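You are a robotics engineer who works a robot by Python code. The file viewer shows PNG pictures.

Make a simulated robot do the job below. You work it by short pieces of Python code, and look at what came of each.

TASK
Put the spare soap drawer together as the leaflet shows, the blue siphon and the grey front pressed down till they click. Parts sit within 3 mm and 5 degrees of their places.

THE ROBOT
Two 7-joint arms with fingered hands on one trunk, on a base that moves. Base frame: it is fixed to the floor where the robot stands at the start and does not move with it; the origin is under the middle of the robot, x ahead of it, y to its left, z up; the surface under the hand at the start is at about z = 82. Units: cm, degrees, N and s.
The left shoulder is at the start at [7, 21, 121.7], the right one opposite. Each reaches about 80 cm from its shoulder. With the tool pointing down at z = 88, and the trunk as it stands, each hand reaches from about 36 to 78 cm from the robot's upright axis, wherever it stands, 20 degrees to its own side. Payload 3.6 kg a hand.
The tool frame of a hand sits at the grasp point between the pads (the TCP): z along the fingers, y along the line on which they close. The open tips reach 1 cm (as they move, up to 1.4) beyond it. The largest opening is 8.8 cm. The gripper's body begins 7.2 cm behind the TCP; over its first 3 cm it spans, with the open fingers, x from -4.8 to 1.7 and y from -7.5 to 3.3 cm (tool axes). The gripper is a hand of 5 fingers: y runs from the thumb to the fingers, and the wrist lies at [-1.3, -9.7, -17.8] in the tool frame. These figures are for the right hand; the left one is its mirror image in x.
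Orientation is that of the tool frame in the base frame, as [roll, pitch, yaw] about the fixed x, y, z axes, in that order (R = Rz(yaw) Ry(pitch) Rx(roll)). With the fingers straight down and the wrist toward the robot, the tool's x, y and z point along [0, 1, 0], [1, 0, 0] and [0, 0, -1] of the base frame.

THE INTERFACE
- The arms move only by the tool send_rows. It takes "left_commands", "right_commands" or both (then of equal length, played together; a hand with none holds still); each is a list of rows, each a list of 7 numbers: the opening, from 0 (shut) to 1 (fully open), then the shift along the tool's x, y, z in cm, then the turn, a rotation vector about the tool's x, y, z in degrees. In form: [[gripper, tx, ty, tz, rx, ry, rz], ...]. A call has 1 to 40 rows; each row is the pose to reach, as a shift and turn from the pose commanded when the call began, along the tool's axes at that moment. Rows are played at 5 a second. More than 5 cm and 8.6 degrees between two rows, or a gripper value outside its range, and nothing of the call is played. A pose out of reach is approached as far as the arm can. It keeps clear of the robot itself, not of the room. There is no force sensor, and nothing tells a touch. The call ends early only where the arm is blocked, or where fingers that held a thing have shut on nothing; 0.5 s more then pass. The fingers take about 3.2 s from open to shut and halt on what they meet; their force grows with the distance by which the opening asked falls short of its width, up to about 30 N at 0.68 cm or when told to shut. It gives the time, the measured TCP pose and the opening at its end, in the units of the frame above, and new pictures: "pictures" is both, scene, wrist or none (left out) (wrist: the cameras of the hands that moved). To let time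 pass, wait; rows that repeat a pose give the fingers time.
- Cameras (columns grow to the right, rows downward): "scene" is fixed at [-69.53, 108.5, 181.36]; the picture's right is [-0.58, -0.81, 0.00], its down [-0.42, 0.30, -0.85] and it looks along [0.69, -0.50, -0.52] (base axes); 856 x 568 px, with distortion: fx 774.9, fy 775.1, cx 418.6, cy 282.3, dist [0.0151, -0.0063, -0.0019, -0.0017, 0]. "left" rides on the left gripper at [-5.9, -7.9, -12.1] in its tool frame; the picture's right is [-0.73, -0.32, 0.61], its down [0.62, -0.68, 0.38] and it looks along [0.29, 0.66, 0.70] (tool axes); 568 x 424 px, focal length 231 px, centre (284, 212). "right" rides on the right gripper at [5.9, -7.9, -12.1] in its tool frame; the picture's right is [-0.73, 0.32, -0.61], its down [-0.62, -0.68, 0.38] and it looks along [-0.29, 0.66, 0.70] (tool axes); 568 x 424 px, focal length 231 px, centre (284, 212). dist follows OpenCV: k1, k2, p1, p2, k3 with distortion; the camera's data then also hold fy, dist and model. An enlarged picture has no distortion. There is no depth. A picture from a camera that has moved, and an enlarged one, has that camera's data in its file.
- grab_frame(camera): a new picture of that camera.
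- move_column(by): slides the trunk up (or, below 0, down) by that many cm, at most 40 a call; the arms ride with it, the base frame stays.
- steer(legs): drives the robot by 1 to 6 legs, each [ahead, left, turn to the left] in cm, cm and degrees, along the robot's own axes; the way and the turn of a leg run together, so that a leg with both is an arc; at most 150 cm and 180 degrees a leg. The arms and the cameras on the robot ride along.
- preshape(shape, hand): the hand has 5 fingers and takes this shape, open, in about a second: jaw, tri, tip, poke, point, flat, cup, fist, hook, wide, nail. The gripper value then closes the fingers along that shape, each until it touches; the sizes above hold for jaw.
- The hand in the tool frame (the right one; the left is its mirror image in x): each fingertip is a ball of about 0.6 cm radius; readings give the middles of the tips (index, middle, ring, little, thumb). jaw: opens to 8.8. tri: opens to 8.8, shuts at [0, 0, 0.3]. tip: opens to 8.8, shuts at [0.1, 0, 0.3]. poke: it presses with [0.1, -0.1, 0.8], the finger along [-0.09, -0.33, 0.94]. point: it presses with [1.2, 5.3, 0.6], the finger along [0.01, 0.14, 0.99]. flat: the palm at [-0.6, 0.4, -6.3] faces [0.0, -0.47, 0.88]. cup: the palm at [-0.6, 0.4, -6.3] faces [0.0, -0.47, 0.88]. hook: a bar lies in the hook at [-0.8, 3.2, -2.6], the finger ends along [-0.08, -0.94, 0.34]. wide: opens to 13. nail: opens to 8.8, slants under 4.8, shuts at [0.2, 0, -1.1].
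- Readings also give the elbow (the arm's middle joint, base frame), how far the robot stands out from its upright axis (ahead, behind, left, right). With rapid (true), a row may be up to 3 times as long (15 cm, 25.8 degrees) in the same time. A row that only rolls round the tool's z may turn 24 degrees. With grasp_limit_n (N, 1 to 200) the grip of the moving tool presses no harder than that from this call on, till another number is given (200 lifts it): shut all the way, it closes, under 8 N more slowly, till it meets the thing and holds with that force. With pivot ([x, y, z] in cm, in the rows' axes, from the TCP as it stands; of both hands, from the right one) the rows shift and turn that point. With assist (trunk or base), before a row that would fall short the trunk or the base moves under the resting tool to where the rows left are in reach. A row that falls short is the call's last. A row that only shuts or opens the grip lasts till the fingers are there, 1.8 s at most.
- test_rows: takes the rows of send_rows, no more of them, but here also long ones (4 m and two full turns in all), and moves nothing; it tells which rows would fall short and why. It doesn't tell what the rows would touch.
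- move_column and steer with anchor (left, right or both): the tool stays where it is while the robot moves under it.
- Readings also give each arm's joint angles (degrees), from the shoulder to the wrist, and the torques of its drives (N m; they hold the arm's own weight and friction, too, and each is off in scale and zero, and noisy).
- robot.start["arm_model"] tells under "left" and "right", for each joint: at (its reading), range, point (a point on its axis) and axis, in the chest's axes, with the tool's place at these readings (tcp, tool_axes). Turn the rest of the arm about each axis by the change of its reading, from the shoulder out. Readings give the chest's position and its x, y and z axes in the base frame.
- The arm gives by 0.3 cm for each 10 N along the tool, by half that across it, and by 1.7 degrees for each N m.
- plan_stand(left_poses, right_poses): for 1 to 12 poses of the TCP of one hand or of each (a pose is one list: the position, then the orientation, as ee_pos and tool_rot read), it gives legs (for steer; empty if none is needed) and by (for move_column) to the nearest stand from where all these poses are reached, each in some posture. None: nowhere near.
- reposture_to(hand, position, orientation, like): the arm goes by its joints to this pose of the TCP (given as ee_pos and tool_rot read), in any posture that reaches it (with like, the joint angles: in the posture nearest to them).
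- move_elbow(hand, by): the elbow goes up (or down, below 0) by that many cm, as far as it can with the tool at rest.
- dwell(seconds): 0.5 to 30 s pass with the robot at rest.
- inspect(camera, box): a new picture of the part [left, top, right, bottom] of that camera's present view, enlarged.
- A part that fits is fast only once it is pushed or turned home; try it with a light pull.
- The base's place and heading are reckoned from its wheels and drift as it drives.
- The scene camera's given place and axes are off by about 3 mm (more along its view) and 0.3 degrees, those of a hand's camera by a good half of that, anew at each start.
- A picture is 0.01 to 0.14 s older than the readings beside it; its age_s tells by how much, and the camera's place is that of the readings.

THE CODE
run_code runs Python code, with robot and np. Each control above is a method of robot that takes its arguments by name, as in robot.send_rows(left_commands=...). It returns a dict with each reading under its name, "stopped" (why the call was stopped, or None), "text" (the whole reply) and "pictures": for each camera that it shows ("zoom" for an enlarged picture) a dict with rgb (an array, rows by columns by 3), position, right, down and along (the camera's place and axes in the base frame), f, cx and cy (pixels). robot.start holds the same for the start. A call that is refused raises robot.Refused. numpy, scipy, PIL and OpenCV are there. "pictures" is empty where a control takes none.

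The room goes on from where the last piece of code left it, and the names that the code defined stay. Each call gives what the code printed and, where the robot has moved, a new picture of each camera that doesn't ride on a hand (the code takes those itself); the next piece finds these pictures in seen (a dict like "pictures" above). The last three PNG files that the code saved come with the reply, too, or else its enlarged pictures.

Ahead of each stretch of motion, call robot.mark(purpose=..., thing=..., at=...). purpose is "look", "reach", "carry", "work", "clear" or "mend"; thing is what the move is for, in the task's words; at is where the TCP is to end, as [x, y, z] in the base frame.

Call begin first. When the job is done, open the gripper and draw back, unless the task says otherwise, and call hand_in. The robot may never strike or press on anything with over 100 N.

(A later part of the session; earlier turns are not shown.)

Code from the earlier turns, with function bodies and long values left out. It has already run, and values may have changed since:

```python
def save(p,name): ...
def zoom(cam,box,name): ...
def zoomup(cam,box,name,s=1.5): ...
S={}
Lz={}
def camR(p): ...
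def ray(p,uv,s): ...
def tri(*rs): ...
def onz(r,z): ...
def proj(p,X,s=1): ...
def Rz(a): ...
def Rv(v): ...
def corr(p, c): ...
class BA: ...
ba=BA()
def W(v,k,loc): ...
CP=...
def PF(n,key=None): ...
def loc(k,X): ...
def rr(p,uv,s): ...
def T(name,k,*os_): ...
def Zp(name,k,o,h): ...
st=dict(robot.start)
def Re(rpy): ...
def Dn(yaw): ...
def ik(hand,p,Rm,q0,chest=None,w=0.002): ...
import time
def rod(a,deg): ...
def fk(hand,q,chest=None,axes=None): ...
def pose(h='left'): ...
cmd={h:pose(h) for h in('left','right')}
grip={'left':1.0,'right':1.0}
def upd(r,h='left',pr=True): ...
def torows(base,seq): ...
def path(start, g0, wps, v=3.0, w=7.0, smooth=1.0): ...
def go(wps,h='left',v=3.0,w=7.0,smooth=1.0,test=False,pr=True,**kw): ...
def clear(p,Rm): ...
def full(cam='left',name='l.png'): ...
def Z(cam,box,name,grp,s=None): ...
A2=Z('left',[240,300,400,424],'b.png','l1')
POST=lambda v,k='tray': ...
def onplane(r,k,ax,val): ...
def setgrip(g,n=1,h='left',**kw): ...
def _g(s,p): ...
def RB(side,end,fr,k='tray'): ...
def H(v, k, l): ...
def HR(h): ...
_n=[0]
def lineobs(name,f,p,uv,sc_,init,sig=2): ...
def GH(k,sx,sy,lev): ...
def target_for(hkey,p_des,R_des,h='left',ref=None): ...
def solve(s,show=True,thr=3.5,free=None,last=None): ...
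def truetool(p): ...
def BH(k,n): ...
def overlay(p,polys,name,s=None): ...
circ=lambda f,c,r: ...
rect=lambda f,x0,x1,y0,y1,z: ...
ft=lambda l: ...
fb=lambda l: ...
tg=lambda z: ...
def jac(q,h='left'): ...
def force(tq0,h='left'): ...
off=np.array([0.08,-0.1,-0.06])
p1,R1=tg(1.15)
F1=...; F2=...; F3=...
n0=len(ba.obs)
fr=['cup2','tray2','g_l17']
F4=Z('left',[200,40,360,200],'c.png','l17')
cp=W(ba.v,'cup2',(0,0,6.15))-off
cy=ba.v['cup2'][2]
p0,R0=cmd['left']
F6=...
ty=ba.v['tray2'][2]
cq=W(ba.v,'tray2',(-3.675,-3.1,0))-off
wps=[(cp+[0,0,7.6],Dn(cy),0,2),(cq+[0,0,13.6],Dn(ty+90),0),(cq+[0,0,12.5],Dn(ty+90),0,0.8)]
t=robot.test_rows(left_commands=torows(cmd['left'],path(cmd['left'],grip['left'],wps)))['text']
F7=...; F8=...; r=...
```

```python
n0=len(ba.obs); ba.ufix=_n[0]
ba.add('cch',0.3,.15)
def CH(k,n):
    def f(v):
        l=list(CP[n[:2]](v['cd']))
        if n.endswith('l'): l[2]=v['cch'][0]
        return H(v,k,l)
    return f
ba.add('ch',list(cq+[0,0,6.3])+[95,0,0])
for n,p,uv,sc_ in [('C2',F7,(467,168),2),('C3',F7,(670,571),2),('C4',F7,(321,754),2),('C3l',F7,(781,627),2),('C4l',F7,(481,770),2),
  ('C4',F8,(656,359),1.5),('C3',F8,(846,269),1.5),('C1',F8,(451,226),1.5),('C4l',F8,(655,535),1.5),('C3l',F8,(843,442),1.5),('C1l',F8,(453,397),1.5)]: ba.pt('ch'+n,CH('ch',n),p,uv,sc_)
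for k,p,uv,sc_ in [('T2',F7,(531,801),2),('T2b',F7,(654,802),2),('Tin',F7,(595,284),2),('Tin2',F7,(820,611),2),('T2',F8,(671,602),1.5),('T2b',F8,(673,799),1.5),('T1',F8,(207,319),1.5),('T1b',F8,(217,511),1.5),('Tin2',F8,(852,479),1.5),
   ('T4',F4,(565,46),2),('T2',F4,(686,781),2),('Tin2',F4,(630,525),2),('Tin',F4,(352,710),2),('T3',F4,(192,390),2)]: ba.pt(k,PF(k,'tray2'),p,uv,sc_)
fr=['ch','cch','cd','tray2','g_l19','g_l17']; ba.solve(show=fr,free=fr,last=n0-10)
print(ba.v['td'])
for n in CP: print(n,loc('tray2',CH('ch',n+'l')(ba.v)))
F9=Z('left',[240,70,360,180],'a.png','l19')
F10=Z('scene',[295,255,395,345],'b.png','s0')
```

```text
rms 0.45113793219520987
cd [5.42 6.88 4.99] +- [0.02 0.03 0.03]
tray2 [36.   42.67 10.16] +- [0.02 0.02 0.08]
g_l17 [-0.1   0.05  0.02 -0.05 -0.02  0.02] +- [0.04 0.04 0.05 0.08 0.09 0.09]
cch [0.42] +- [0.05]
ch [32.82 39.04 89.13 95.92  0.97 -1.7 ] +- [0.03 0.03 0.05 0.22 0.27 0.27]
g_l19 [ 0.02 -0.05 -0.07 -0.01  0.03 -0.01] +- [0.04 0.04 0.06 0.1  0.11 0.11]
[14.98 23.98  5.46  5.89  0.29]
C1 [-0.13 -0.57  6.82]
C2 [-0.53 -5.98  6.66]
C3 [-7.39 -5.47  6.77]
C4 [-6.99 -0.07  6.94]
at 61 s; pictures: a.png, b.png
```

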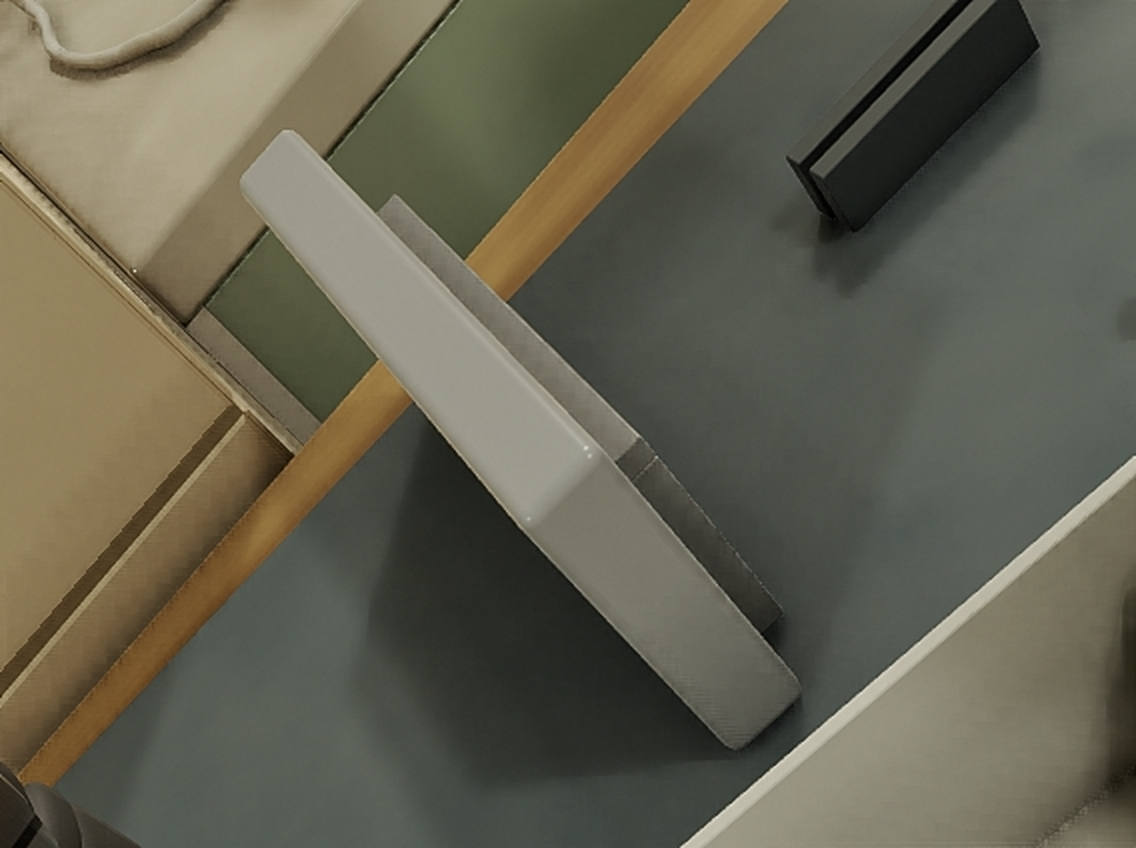

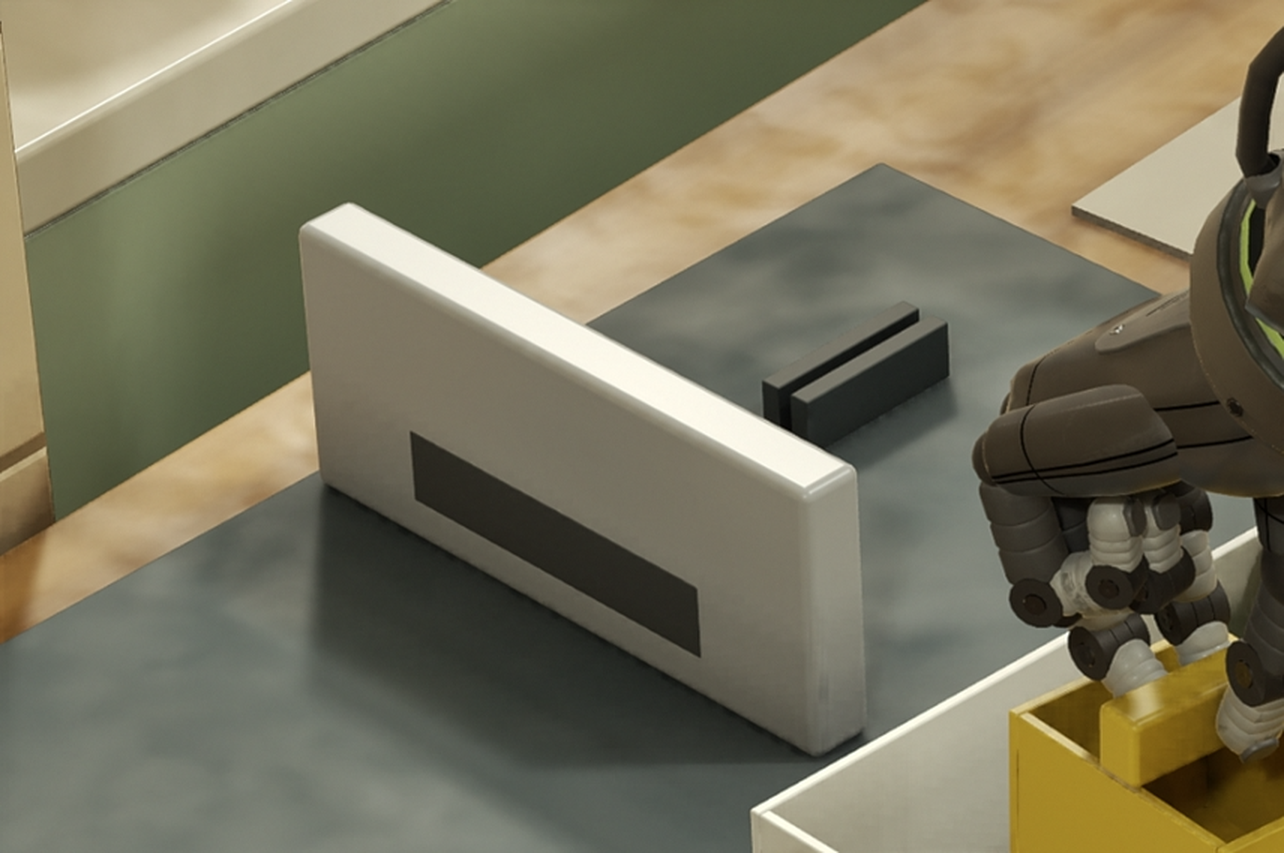

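```python
import cv2
def shift(pa,pb,uv,s=2,r=9,m=10):
    x,y=int(uv[0]/s),int(uv[1]/s); f=lambda p:cv2.cvtColor(p['rgb'],cv2.COLOR_RGB2LAB)[:,:,2].astype(np.float32)
    a=f(pa)[y-r:y+r+1,x-r:x+r+1]; b=f(pb)[y-r-m:y+r+m+1,x-r-m:x+r+m+1]
    c=cv2.matchTemplate(b,a,cv2.TM_CCOEFF_NORMED); iy,ix=np.unravel_index(c.argmax(),c.shape); return (ix-m)*s,(iy-m)*s,round(float(c.max()),2)
Rd=Rz(ba.v['tray2'][2]+90); ref=(truetool(F7)[0],cmd['left'])
tg=lambda z:target_for('ch',W(ba.v,'tray2',(-3.675,-3.09,z)),Rd,ref=ref)
r=go([(*tg(5.7),0,0.4)],w=2,smooth=0.7)
F11=Z('left',[240,170,440,350],'a.png','l20'); F12=Z('scene',[355,305,455,400],'b.png','s0')
sh=[shift(F7,F11,uv) for uv in [(467,168),(321,754),(781,627),(481,770)]]; print(sh)
tq0=np.array(st['left_joint torques'])
if max(max(abs(a),abs(b)) for a,b,c in sh)<=4:
    r=go([(*tg(4.5),0,0.35)],w=2,smooth=0.7); force(tq0)
    F13=Z('left',[240,170,440,350],'a.png','l21'); F14=Z('scene',[355,305,455,400],'c.png','s0')
```

```text
t 62.6 stop None | pos [32.93, 39.03, 94.56] rot [179.1, 1.7, 104.3] w 0.48 
 q [78.1, 111.9, -105.2, 142.0, 35.2, -47.6, 66.9] tq [2.08, 2.63, 4.52, 1.52, -0.42, 0.24, 0.07] chest [0.27, 0.18, 121.76] 
 tips [[-0.78, 0.9, 0.41], [0.77, 1.0, 0.27], [2.13, -0.4, -5.47], [3.08, -0.54, -5.88], [-0.03, -1.1, 0.25]]
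[(np.int64(0), np.int64(0), 1.0), (np.int64(0), np.int64(0), 1.0), (np.int64(0), np.int64(0), 0.97), (np.int64(-2), np.int64(0), 0.98)]
t 64.0 stop None | pos [32.9, 39.14, 93.32] rot [179.0, 1.6, 104.2] w 0.48 
 q [77.8, 110.6, -108.0, 141.0, 31.2, -46.4, 69.6] tq [1.36, 1.93, 4.45, 1.21, -0.43, 0.21, 0.07] chest [0.27, 0.18, 121.76] 
 tips [[-0.78, 0.9, 0.41], [0.77, 1.0, 0.27], [2.13, -0.4, -5.47], [3.08, -0.54, -5.88], [-0.03, -1.1, 0.25]]
force by the hand [ 1.17  0.17 -2.01]
at 64 s; pictures: scene, b.png, a.png, c.png
```

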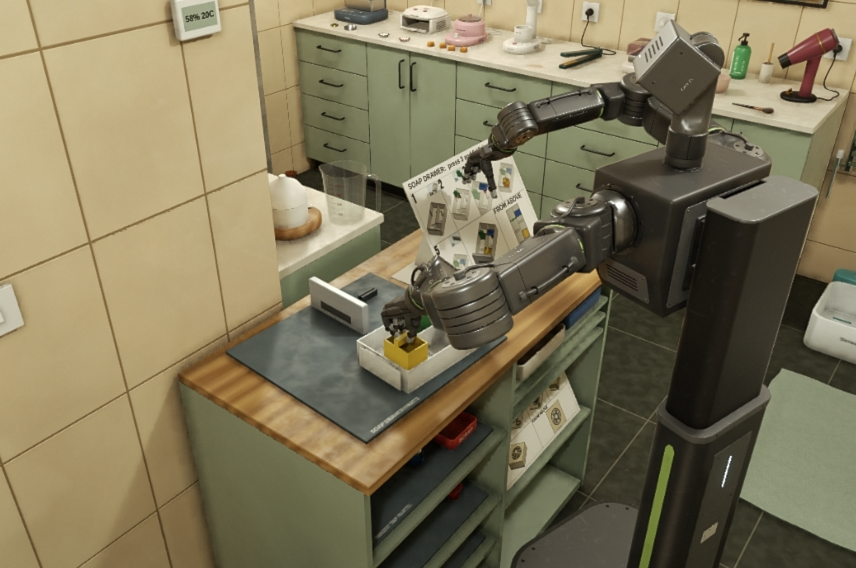

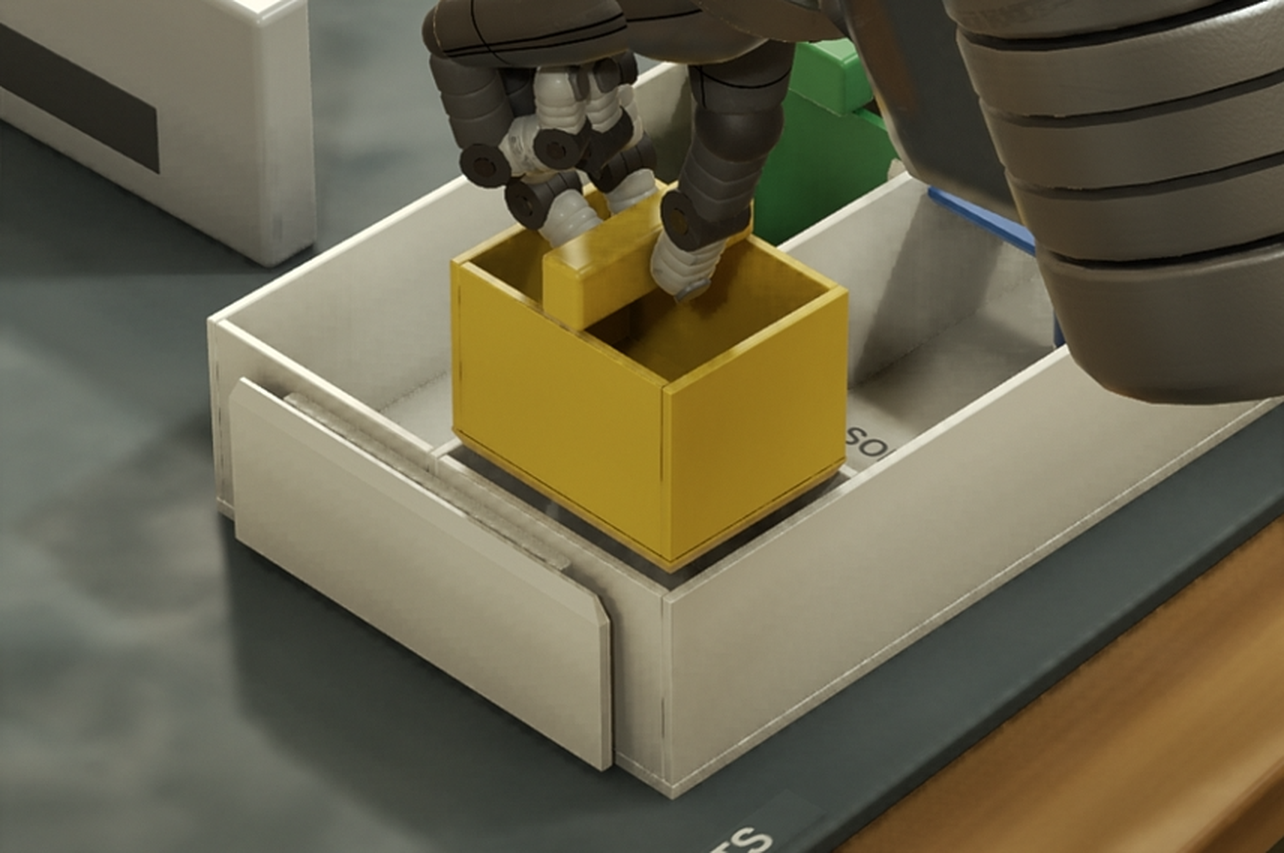

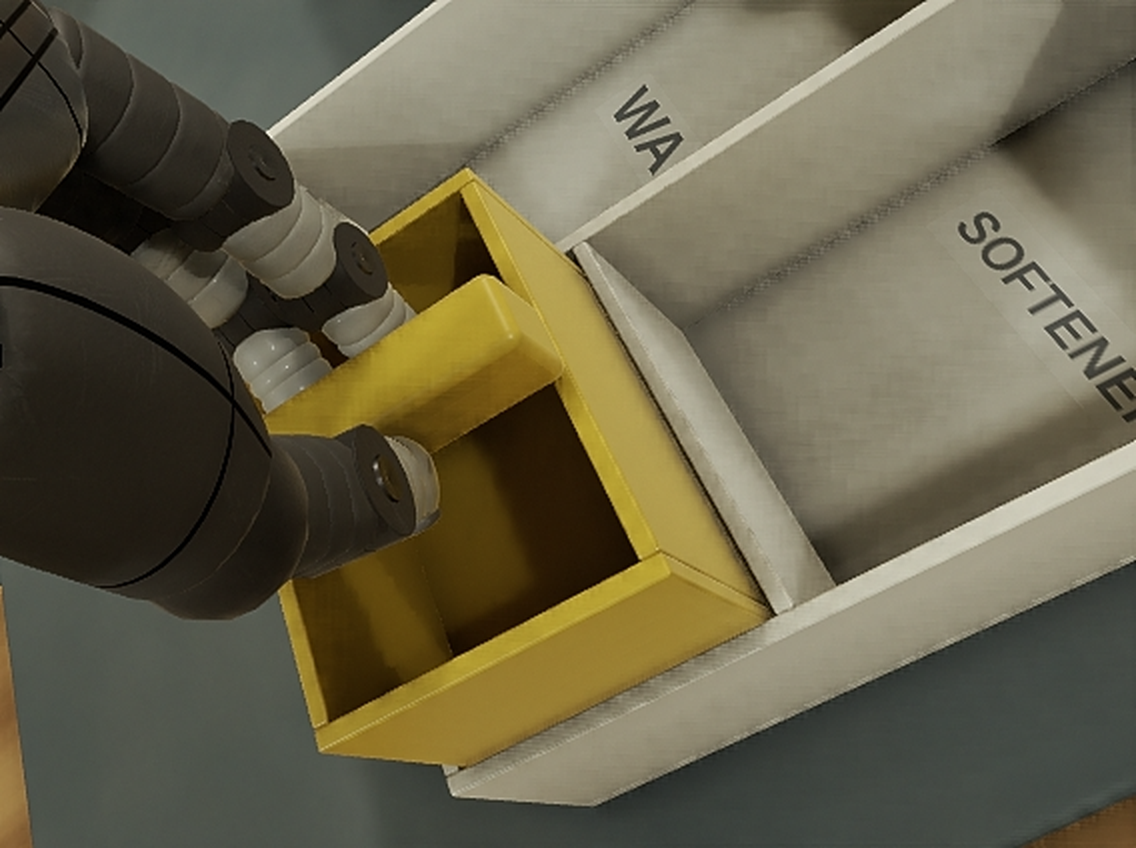

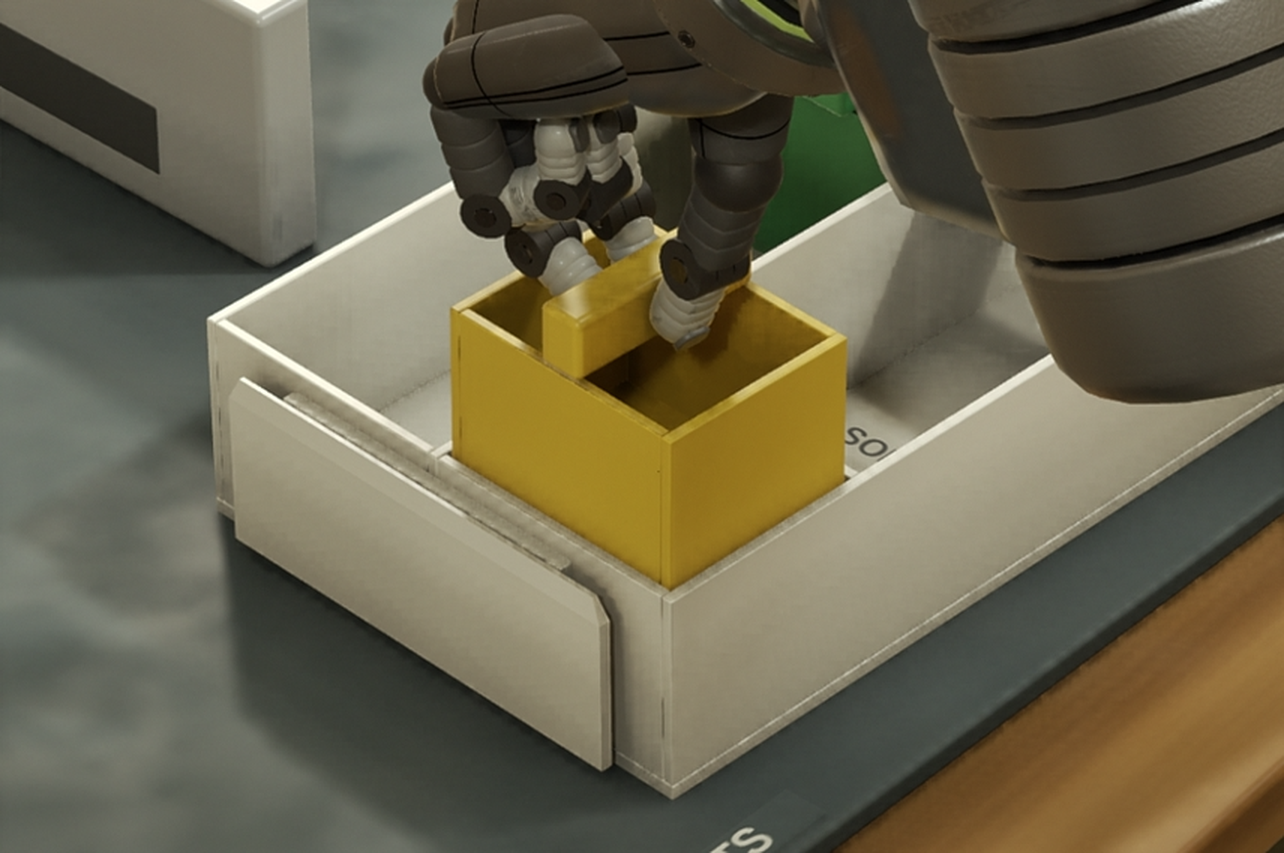

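```python
tq0=np.array(st['left_joint torques'])
r=go([(*tg(1.0),0,0.7),(*tg(0.25),0,0.35)],w=2,smooth=0.7); force(tq0)
F15=Z('left',[240,170,440,350],'a.png','l22'); F16=Z('scene',[355,305,455,400],'c.png','s0')
```

```text
t 66.1 stop None | pos [32.99, 39.01, 89.15] rot [179.0, 1.6, 104.2] w 0.65 
 q [77.6, 106.1, -116.2, 137.0, 19.8, -43.8, 78.5] tq [0.97, 2.76, 3.5, 2.08, -0.05, -0.01, -0.02] chest [0.13, 0.23, 121.41] 
 tips [[-0.77, 0.95, 0.27], [0.63, 0.96, 0.31], [2.13, -0.4, -5.47], [3.08, -0.54, -5.88], [-0.03, -1.1, 0.25]]
force by the hand [-5.52 -0.39  3.25]
at 66 s; pictures: scene, a.png, c.png
```

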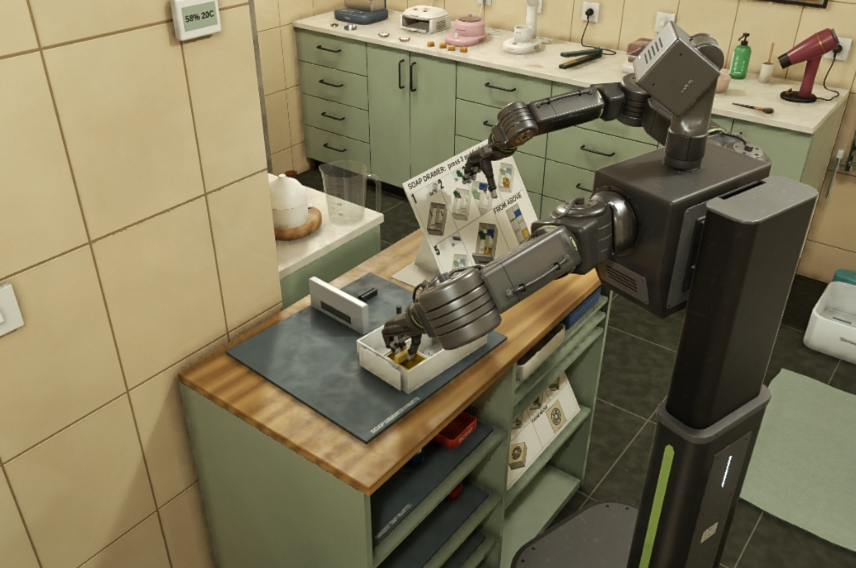

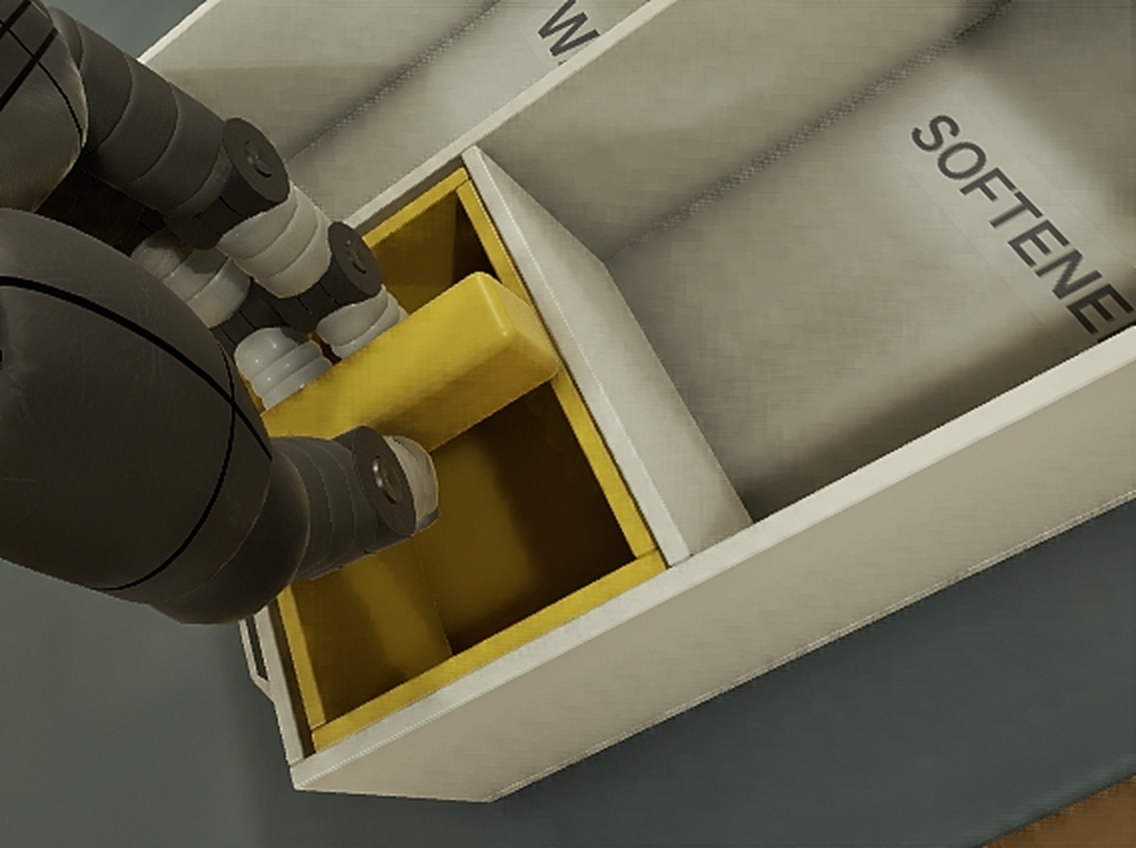

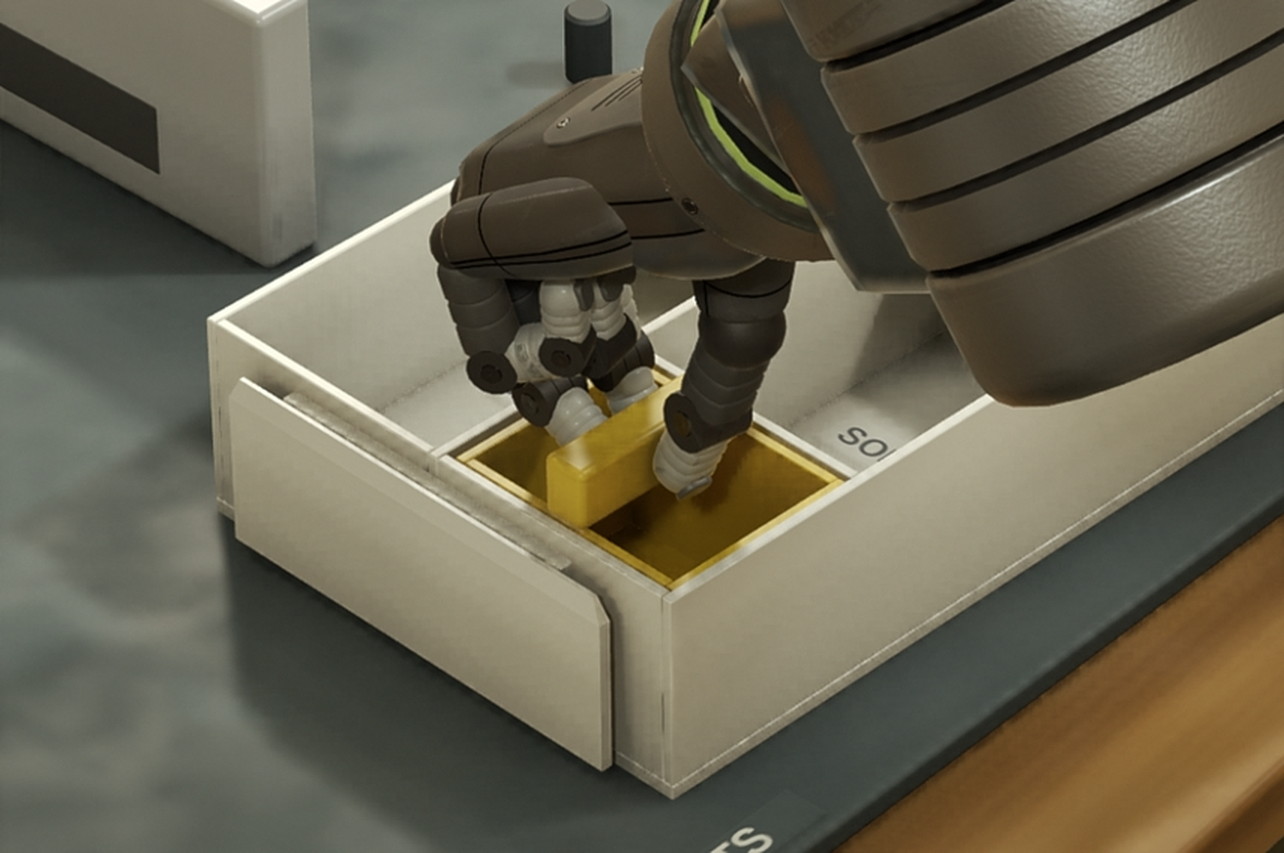

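```python
ba.ufix=0
ba.add('pk',[6.55,-1.53,5.3,0.0],np.array([.3,.3,.3,.05]))
PK=lambda sx,top:(lambda v:W(v,'front',(sx*v['pk'][0]+v['pk'][3],v['pk'][1],v['pk'][2]*top)))
for a,p,uv in [((-1,1),F9,(638,434)),((1,1),F9,(394,193)),((-1,0),F9,(784,614)),((1,1),Lz['parts'],(184,404)),((-1,1),Lz['parts'],(506,623)),((-1,0),Lz['parts'],(580,714)),((-1,0),A2,(711,752)),((-1,1),A2,(522,845))]:
    ba.pt('pk'+str(a),PK(*a),p,uv,2)
for k,uv in [('F1',(237,184)),('F2',(288,125)),('F3',(597,446)),('F4',(527,523)),('F3b',(804,691)),('F4b',(736,754))]: ba.pt(k,PF(k),F9,uv,2,4)
ba.add('sp',[5,1.0,2.8,0.0],np.array([1,1,1,.05]))
SPl=lambda v,sx,top:(sx*v['sp'][0]+v['sp'][3],v['fd'][1]/2,v['sp'][2] if top else v['sp'][1])
for a,uv in [((1,1),(410,431)),((1,0),(414,498)),((-1,1),(698,589)),((-1,0),(700,658))]: ba.pt('sp',(lambda a:lambda v:W(v,'front',SPl(v,*a)))(a),S['front'],uv,1.5)
for uv,u in [((87,76),4),((257,847),-5)]: lineobs('ftop',lambda v,u:W(v,'front',(u,v['fd'][1]/2-.06,v['fd'][2]-.06)),A2,uv,2,u,3)
t0=time.time(); ba.solve(show=['cam_l','z0','tray2','td','front','fd','pk','sp'],thr=5); print(time.time()-t0)
T('tongue bottom soft front','tray2',(F8,(602,771),1.5),(F1,(471,256),2))
for n,p,uv,s_ in [('bot front',F6,(1072,482),1.5),('bot back',F6,(1084,476),1.5),('bot front wash',F8,(235,538),1.5),('bot front',F1,(471,256),2),('bot back',F1,(469,241),2),('T2b',F6,(1148,511),1.5)]: print(n,onplane(rr(p,uv,s_),'tray2',2,0))
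T('tongue top wash end','tray',(S['tray'],(349,401),1.5),(Lz['tray'],(270,400),2))
T('tongue top soft end','tray',(S['tray'],(686,605),1.5),(Lz['cup'],(750,163),2))
T('tongue top soft end','tray2',(F16,(598,597),1.5),(F15,(256,681),2))
for n,uv in [('lip in bottom',(668,639)),('lip/side bottom',(694,706)),('side out bottom',(711,752)),('back face bottom',(625,650)),('back face bottom',(499,290))]: print(n,onplane(rr(A2,uv,2),'front',2,0))
for lean in (0,8,14,20):
    for k,p,y in [('pick',W(ba.v,'front',(0,0,6.5)),12.1),('pick up',W(ba.v,'front',(0,0,13.5)),12.1),('place up',W(ba.v,'tray2',(0,1.6,13.5)),10.2),('place',W(ba.v,'tray2',(0,1.6,6.5)),10.2)]:
        q,e,m=ik('left',p,Dn(y)@Rv([0,lean,0]),np.array([85,60,-100,70,130,-60,-90.])); print(lean,k,q.round(0),round(e,2),round(m,1))
print(Dn(12)@Rv([0,14,0]))
```

```text
res F3b s0 [ 3.21 -4.99]
  res F4 l19 [-7.89 -0.04]
rms 0.4985624481617554
cam_l [-0.07 -0.1  -0.01 -0.    0.03 -0.09] +- [0.1  0.07 0.1  0.08 0.08 0.09]
z0 [82.74] +- [0.15]
td [14.98 24.    5.46  5.9   0.29] +- [0.03 0.05 0.02 0.02 0.01]
front [59.42 38.97 12.09] +- [0.07 0.06 0.15]
fd [17.36  1.7   7.33] +- [0.08 0.04 0.04]
tray2 [35.95 42.69 10.19] +- [0.05 0.05 0.12]
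pk [ 6.56 -1.59  5.39 -0.02] +- [0.04 0.03 0.04 0.04]
sp [5.02 1.21 3.13 0.05] +- [0.03 0.06 0.05 0.04]
15.480527400970459
tongue bottom soft front [-5.97  0.7   0.33] [0.01, 0.01]
bot front [-5.66  0.41  0.  ]
bot back [-5.7   0.09  0.  ]
bot front wash [6.41 0.42 0.  ]
bot front [-5.81  0.52  0.  ]
bot back [-5.83  0.17  0.  ]
T2b [-7.47 -0.03  0.  ]
tongue top wash end [5.82 0.48 4.93] [0.04, 0.04]
tongue top soft end [-5.72  0.57  5.05] [0.01, 0.01]
tongue top soft end [-5.71  0.53  4.98] [0.06, 0.06]
lip in bottom [-5.21 -1.57  0.  ]
lip/side bottom [-6.04 -1.57  0.  ]
side out bottom [-6.58 -1.57  0.  ]
back face bottom [-5.11 -0.8   0.  ]
back face bottom [ 0.07 -0.88  0.  ]
0 pick [  79.   33. -124.   15.  164.  -81. -109.] 0.34 0.0
0 pick up [  87.   43. -107.   32.  143.  -81.  -97.] 0.0 0.3
0 place up [  4. 102. -31.  97. 142. -63. -99.] 0.0 18.4
0 place [ -24.   96.   -9.   92.  140.  -58. -104.] 0.0 23.5
8 pick [  78.   47. -102.   41.  141.  -66. -104.] 0.0 15.3
8 pick up [  90.   52. -109.   49.  142.  -67.  -97.] 0.0 13.6
8 place up [  29.  103.  -54.  102.  139.  -57. -102.] 0.0 24.3
8 place [  75.   95. -103.   97.  131.  -54. -104.] 0.0 26.7
14 pick [  78.   53. -101.   51.  139.  -57. -105.] 0.0 24.0
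14 pick up [  91.   56. -110.   58.  140.  -59.  -98.] 0.0 21.7
14 place up [  65.  103.  -84.  105.  131.  -56. -101.] 0.0 25.0
14 place [  74.   98. -103.  100.  133.  -48. -109.] 0.0 31.2
20 pick [  72.   57.  -91.   59.  132.  -51. -104.] 0.0 29.8
20 pick up [ 83.  62. -94.  66. 129. -55. -96.] 0.0 25.7
20 place up [  88.  106. -103.  108.  126.  -55. -102.] 0.0 26.2
20 place [  72.  100. -104.  103.  136.  -42. -116.] 0.0 28.2
[[ 0.95  0.21  0.24]
 [ 0.2  -0.98  0.05]
 [ 0.24  0.   -0.97]]
at 66 s; pictures: none, as the robot has not moved
```

```python
p0,R0=cmd['left']
fp=W(ba.v,'front',(0,-0.05,6.6))-off; Rf=Dn(ba.v['front'][2])@Rv([0,10,0])
wps=[(p0+[0,0,4.0],R0,0.33,1.5),(fp+[0,0,4.5],Rf,0.42),(fp+[0,0,2.8],Rf,0.42,1.2)]
t=robot.test_rows(left_commands=torows(cmd['left'],path(cmd['left'],0.28,wps+[(fp,Rf,0.4)])))['text']; print(t)
if 'would fall short' not in t:
    robot.mark(purpose='clear',thing='yellow cup',at=list(map(float,p0+[0,0,4])))
    setgrip(0.27,1)
    robot.mark(purpose='reach',thing='grey front',at=list(map(float,fp)))
    r=go(wps)
    G1=Z('left',[200,130,480,400],'a.png','l23')
    G2=Z('scene',[295,255,395,345],'b.png','s0')
    G3=Z('scene',[355,305,455,400],'c.png','s0')
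```

```text
every row is in reach
left fingertips at the last pose, as now bent (base frame): [[59.0, 38.0, 88.9], [60.4, 38.1, 89.2], [60.5, 39.6, 95.1], [61.4, 39.9, 95.7], [59.3, 40.0, 89.1]]
t 67.9 stop None | pos [32.95, 38.99, 89.1] rot [179.0, 1.6, 104.2] w 2.22 
 q [77.7, 106.1, -116.2, 137.1, 19.8, -43.8, 78.6] tq [2.09, 2.53, 4.34, 1.69, -0.35, 0.07, 0.04] chest [0.11, 0.23, 121.37] 
 tips [[-0.63, 1.84, 0.33], [0.63, 1.86, 0.34], [2.04, -0.64, -4.68], [3.13, -0.68, -5.39], [-0.04, -1.93, 0.26]]
t 72.7 stop None | pos [59.66, 38.98, 91.98] rot [179.9, -10.2, 12.0] w 3.34 
 q [73.1, 53.0, -83.2, 50.8, 124.8, -66.8, -96.0] tq [13.16, 2.58, 4.87, 0.04, 0.32, 0.07, 0.06] chest [0.51, 0.22, 121.72] 
 tips [[-0.79, 2.37, 0.33], [0.69, 2.42, 0.27], [2.06, -0.54, -4.58], [3.04, -0.6, -5.19], [0.11, -2.41, 0.29]]
at 73 s; pictures: scene, a.png, b.png, c.png
```

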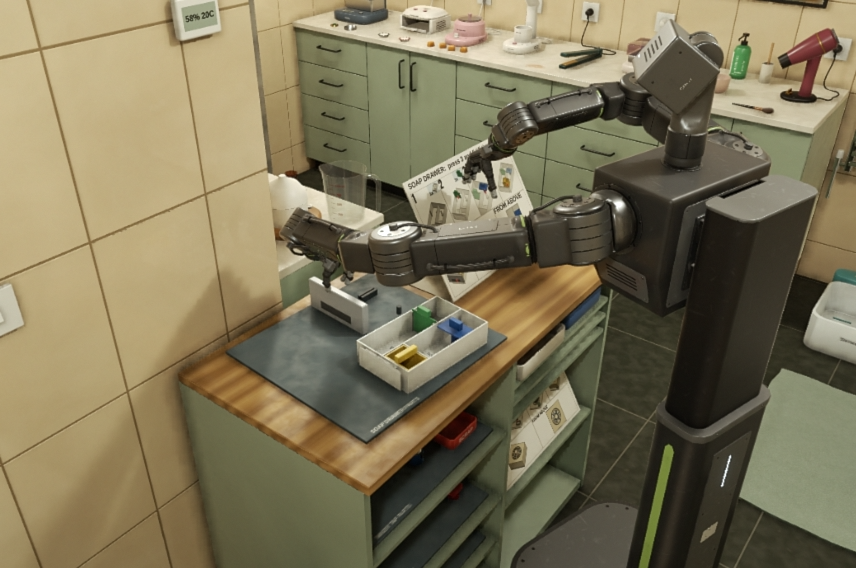

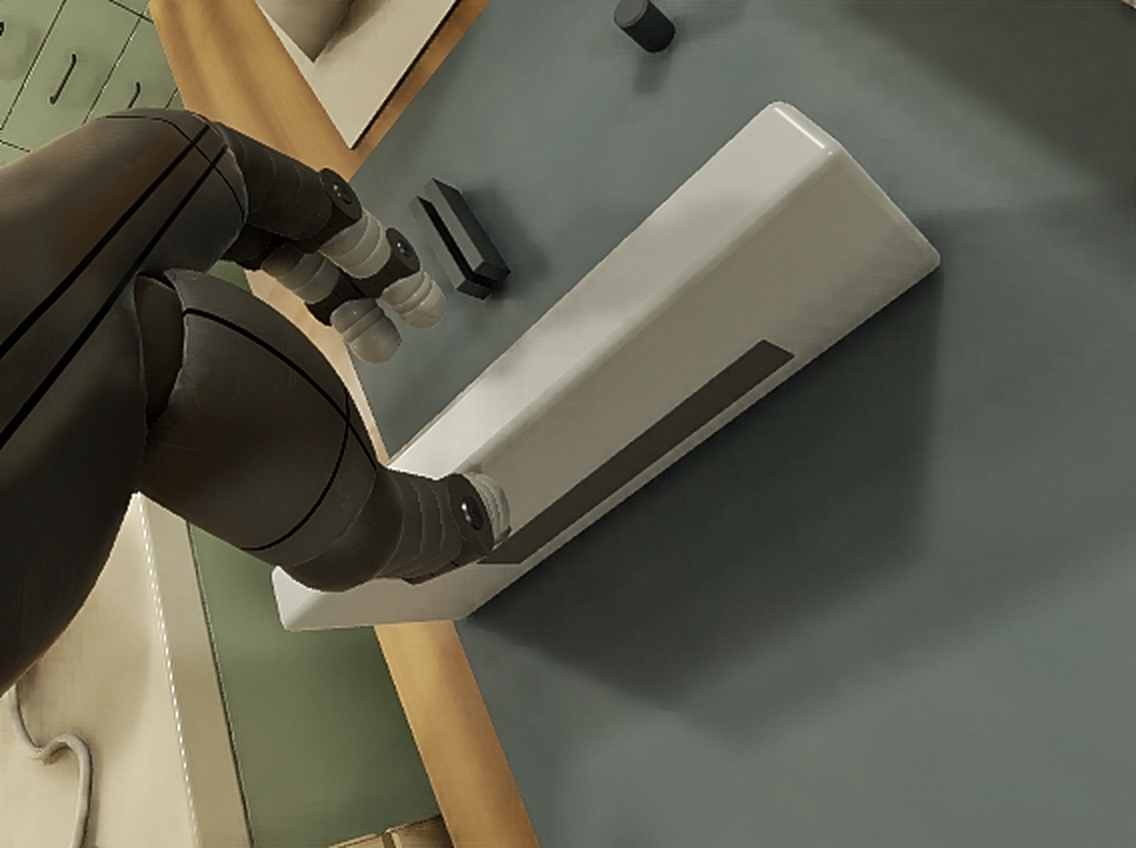

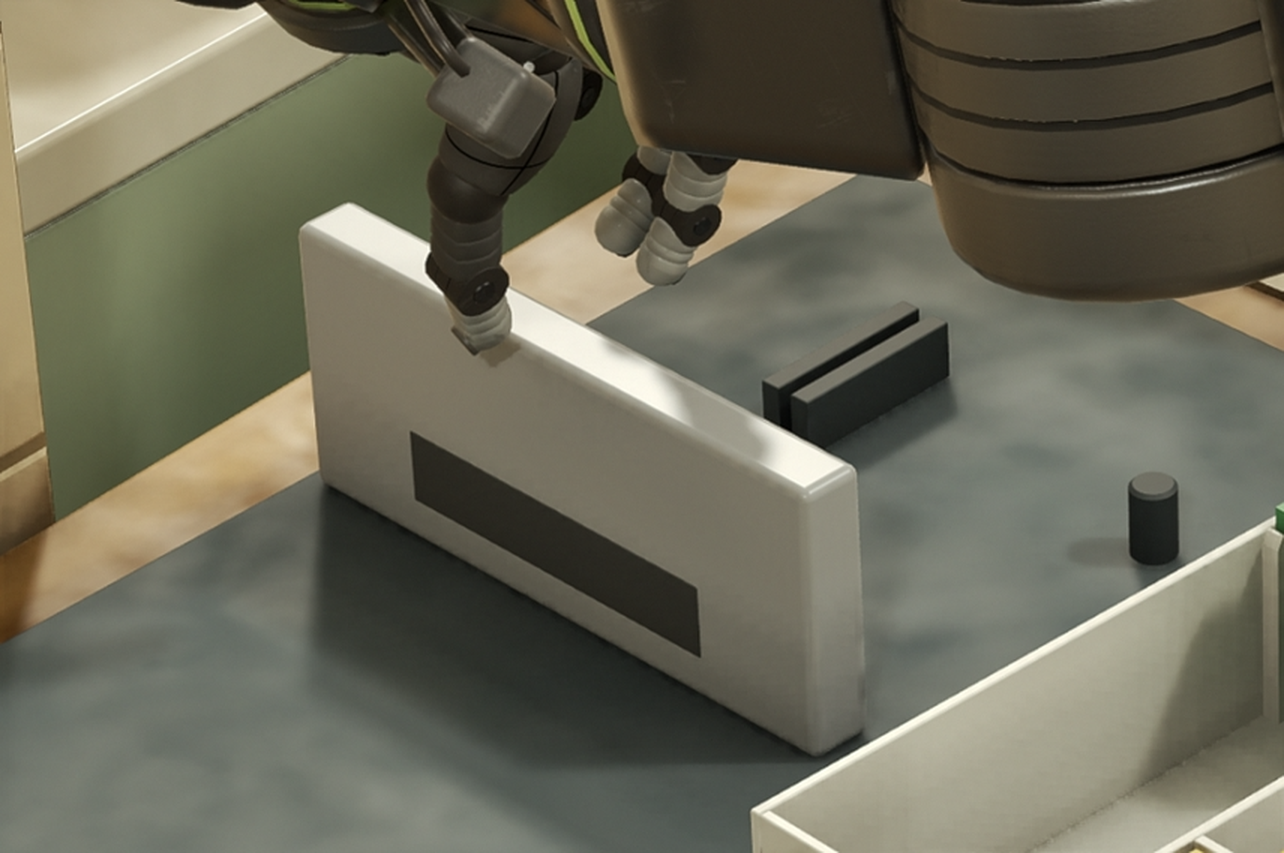

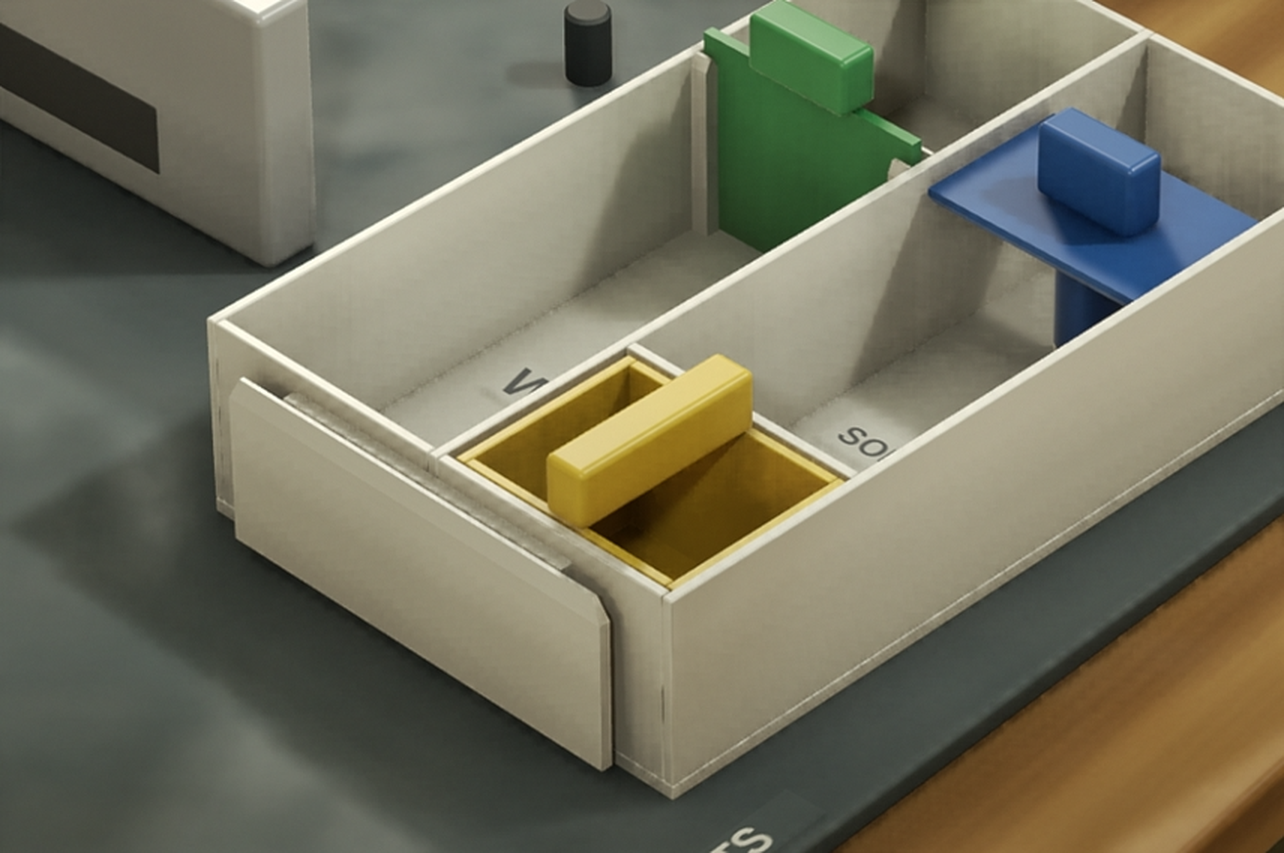

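```python
n0=len(ba.obs); ba.ufix=_n[0]
SPF=lambda a:(lambda v:W(v,'front',SPl(v,*a)))
for a,uv in [((-1,1),(765,339)),((-1,0),(796,355)),((1,0),(521,563))]:
    print(proj(ba.cam(G1),SPF(a)(ba.v),2)-uv); ba.pt('sp',SPF(a),G1,uv,2)
for k,uv in [('F3',(777,96)),('F4',(838,149)),('F4b',(944,260)),('F1',(283,632))]: ba.pt(k,PF(k),G1,uv,2,4)
ba.solve(show=['g_l23'],free=['g_l23'],last=n0)
off=truetool(G1)[0]-cmd['left'][0]; print(off)
fp=W(ba.v,'front',(-0.05,-0.05,6.7))-off
r=go([(fp,Rf,0.36,0.9)],smooth=0.7)
G4=Z('left',[280,140,490,340],'a.png','l24')
r=setgrip(0,2,grasp_limit_n=12)
G5=Z('left',[280,140,490,340],'b.png','l25')
G6=Z('scene',[295,255,395,345],'c.png','s0')
```

```text
[[-4.13 -1.92]]
[[-3.43 -2.15]]
[[-5.27 -0.32]]
  res F4 l23 [4.25 1.58]
  res F4b l23 [2.33 3.85]
rms 0.6784507383582524
g_l23 [-0.05 -0.01  0.01  0.02 -0.05  0.03] +- [0.05 0.04 0.07 0.11 0.11 0.11]
[ 0.36 -0.08 -0.18]
t 74.1 stop None | pos [59.26, 38.93, 89.5] rot [179.9, -10.2, 12.0] w 3.08 
 q [69.8, 51.9, -82.2, 48.9, 125.3, -65.3, -98.4] tq [13.13, 3.24, 4.81, -0.01, 0.3, 0.05, 0.04] chest [0.5, 0.23, 121.72] 
 tips [[-0.67, 2.21, 0.44], [0.76, 2.13, 0.34], [2.06, -0.54, -4.58], [3.04, -0.6, -5.19], [-0.01, -2.29, 0.3]]
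t 76.1 stop None | pos [59.29, 38.91, 89.52] rot [179.8, -10.2, 12.1] w 0.83 
 q [69.8, 51.9, -82.2, 48.9, 125.3, -65.3, -98.4] tq [12.84, 4.4, 4.01, 0.17, 0.11, -0.13, 0.03] chest [0.51, 0.2, 121.72] 
 tips [[-0.89, 0.97, 0.37], [0.69, 0.98, 0.27], [2.11, -0.59, -5.15], [3.08, -0.66, -5.6], [0.03, -1.61, 0.27]]
at 76 s; pictures: scene, a.png, b.png, c.png
```

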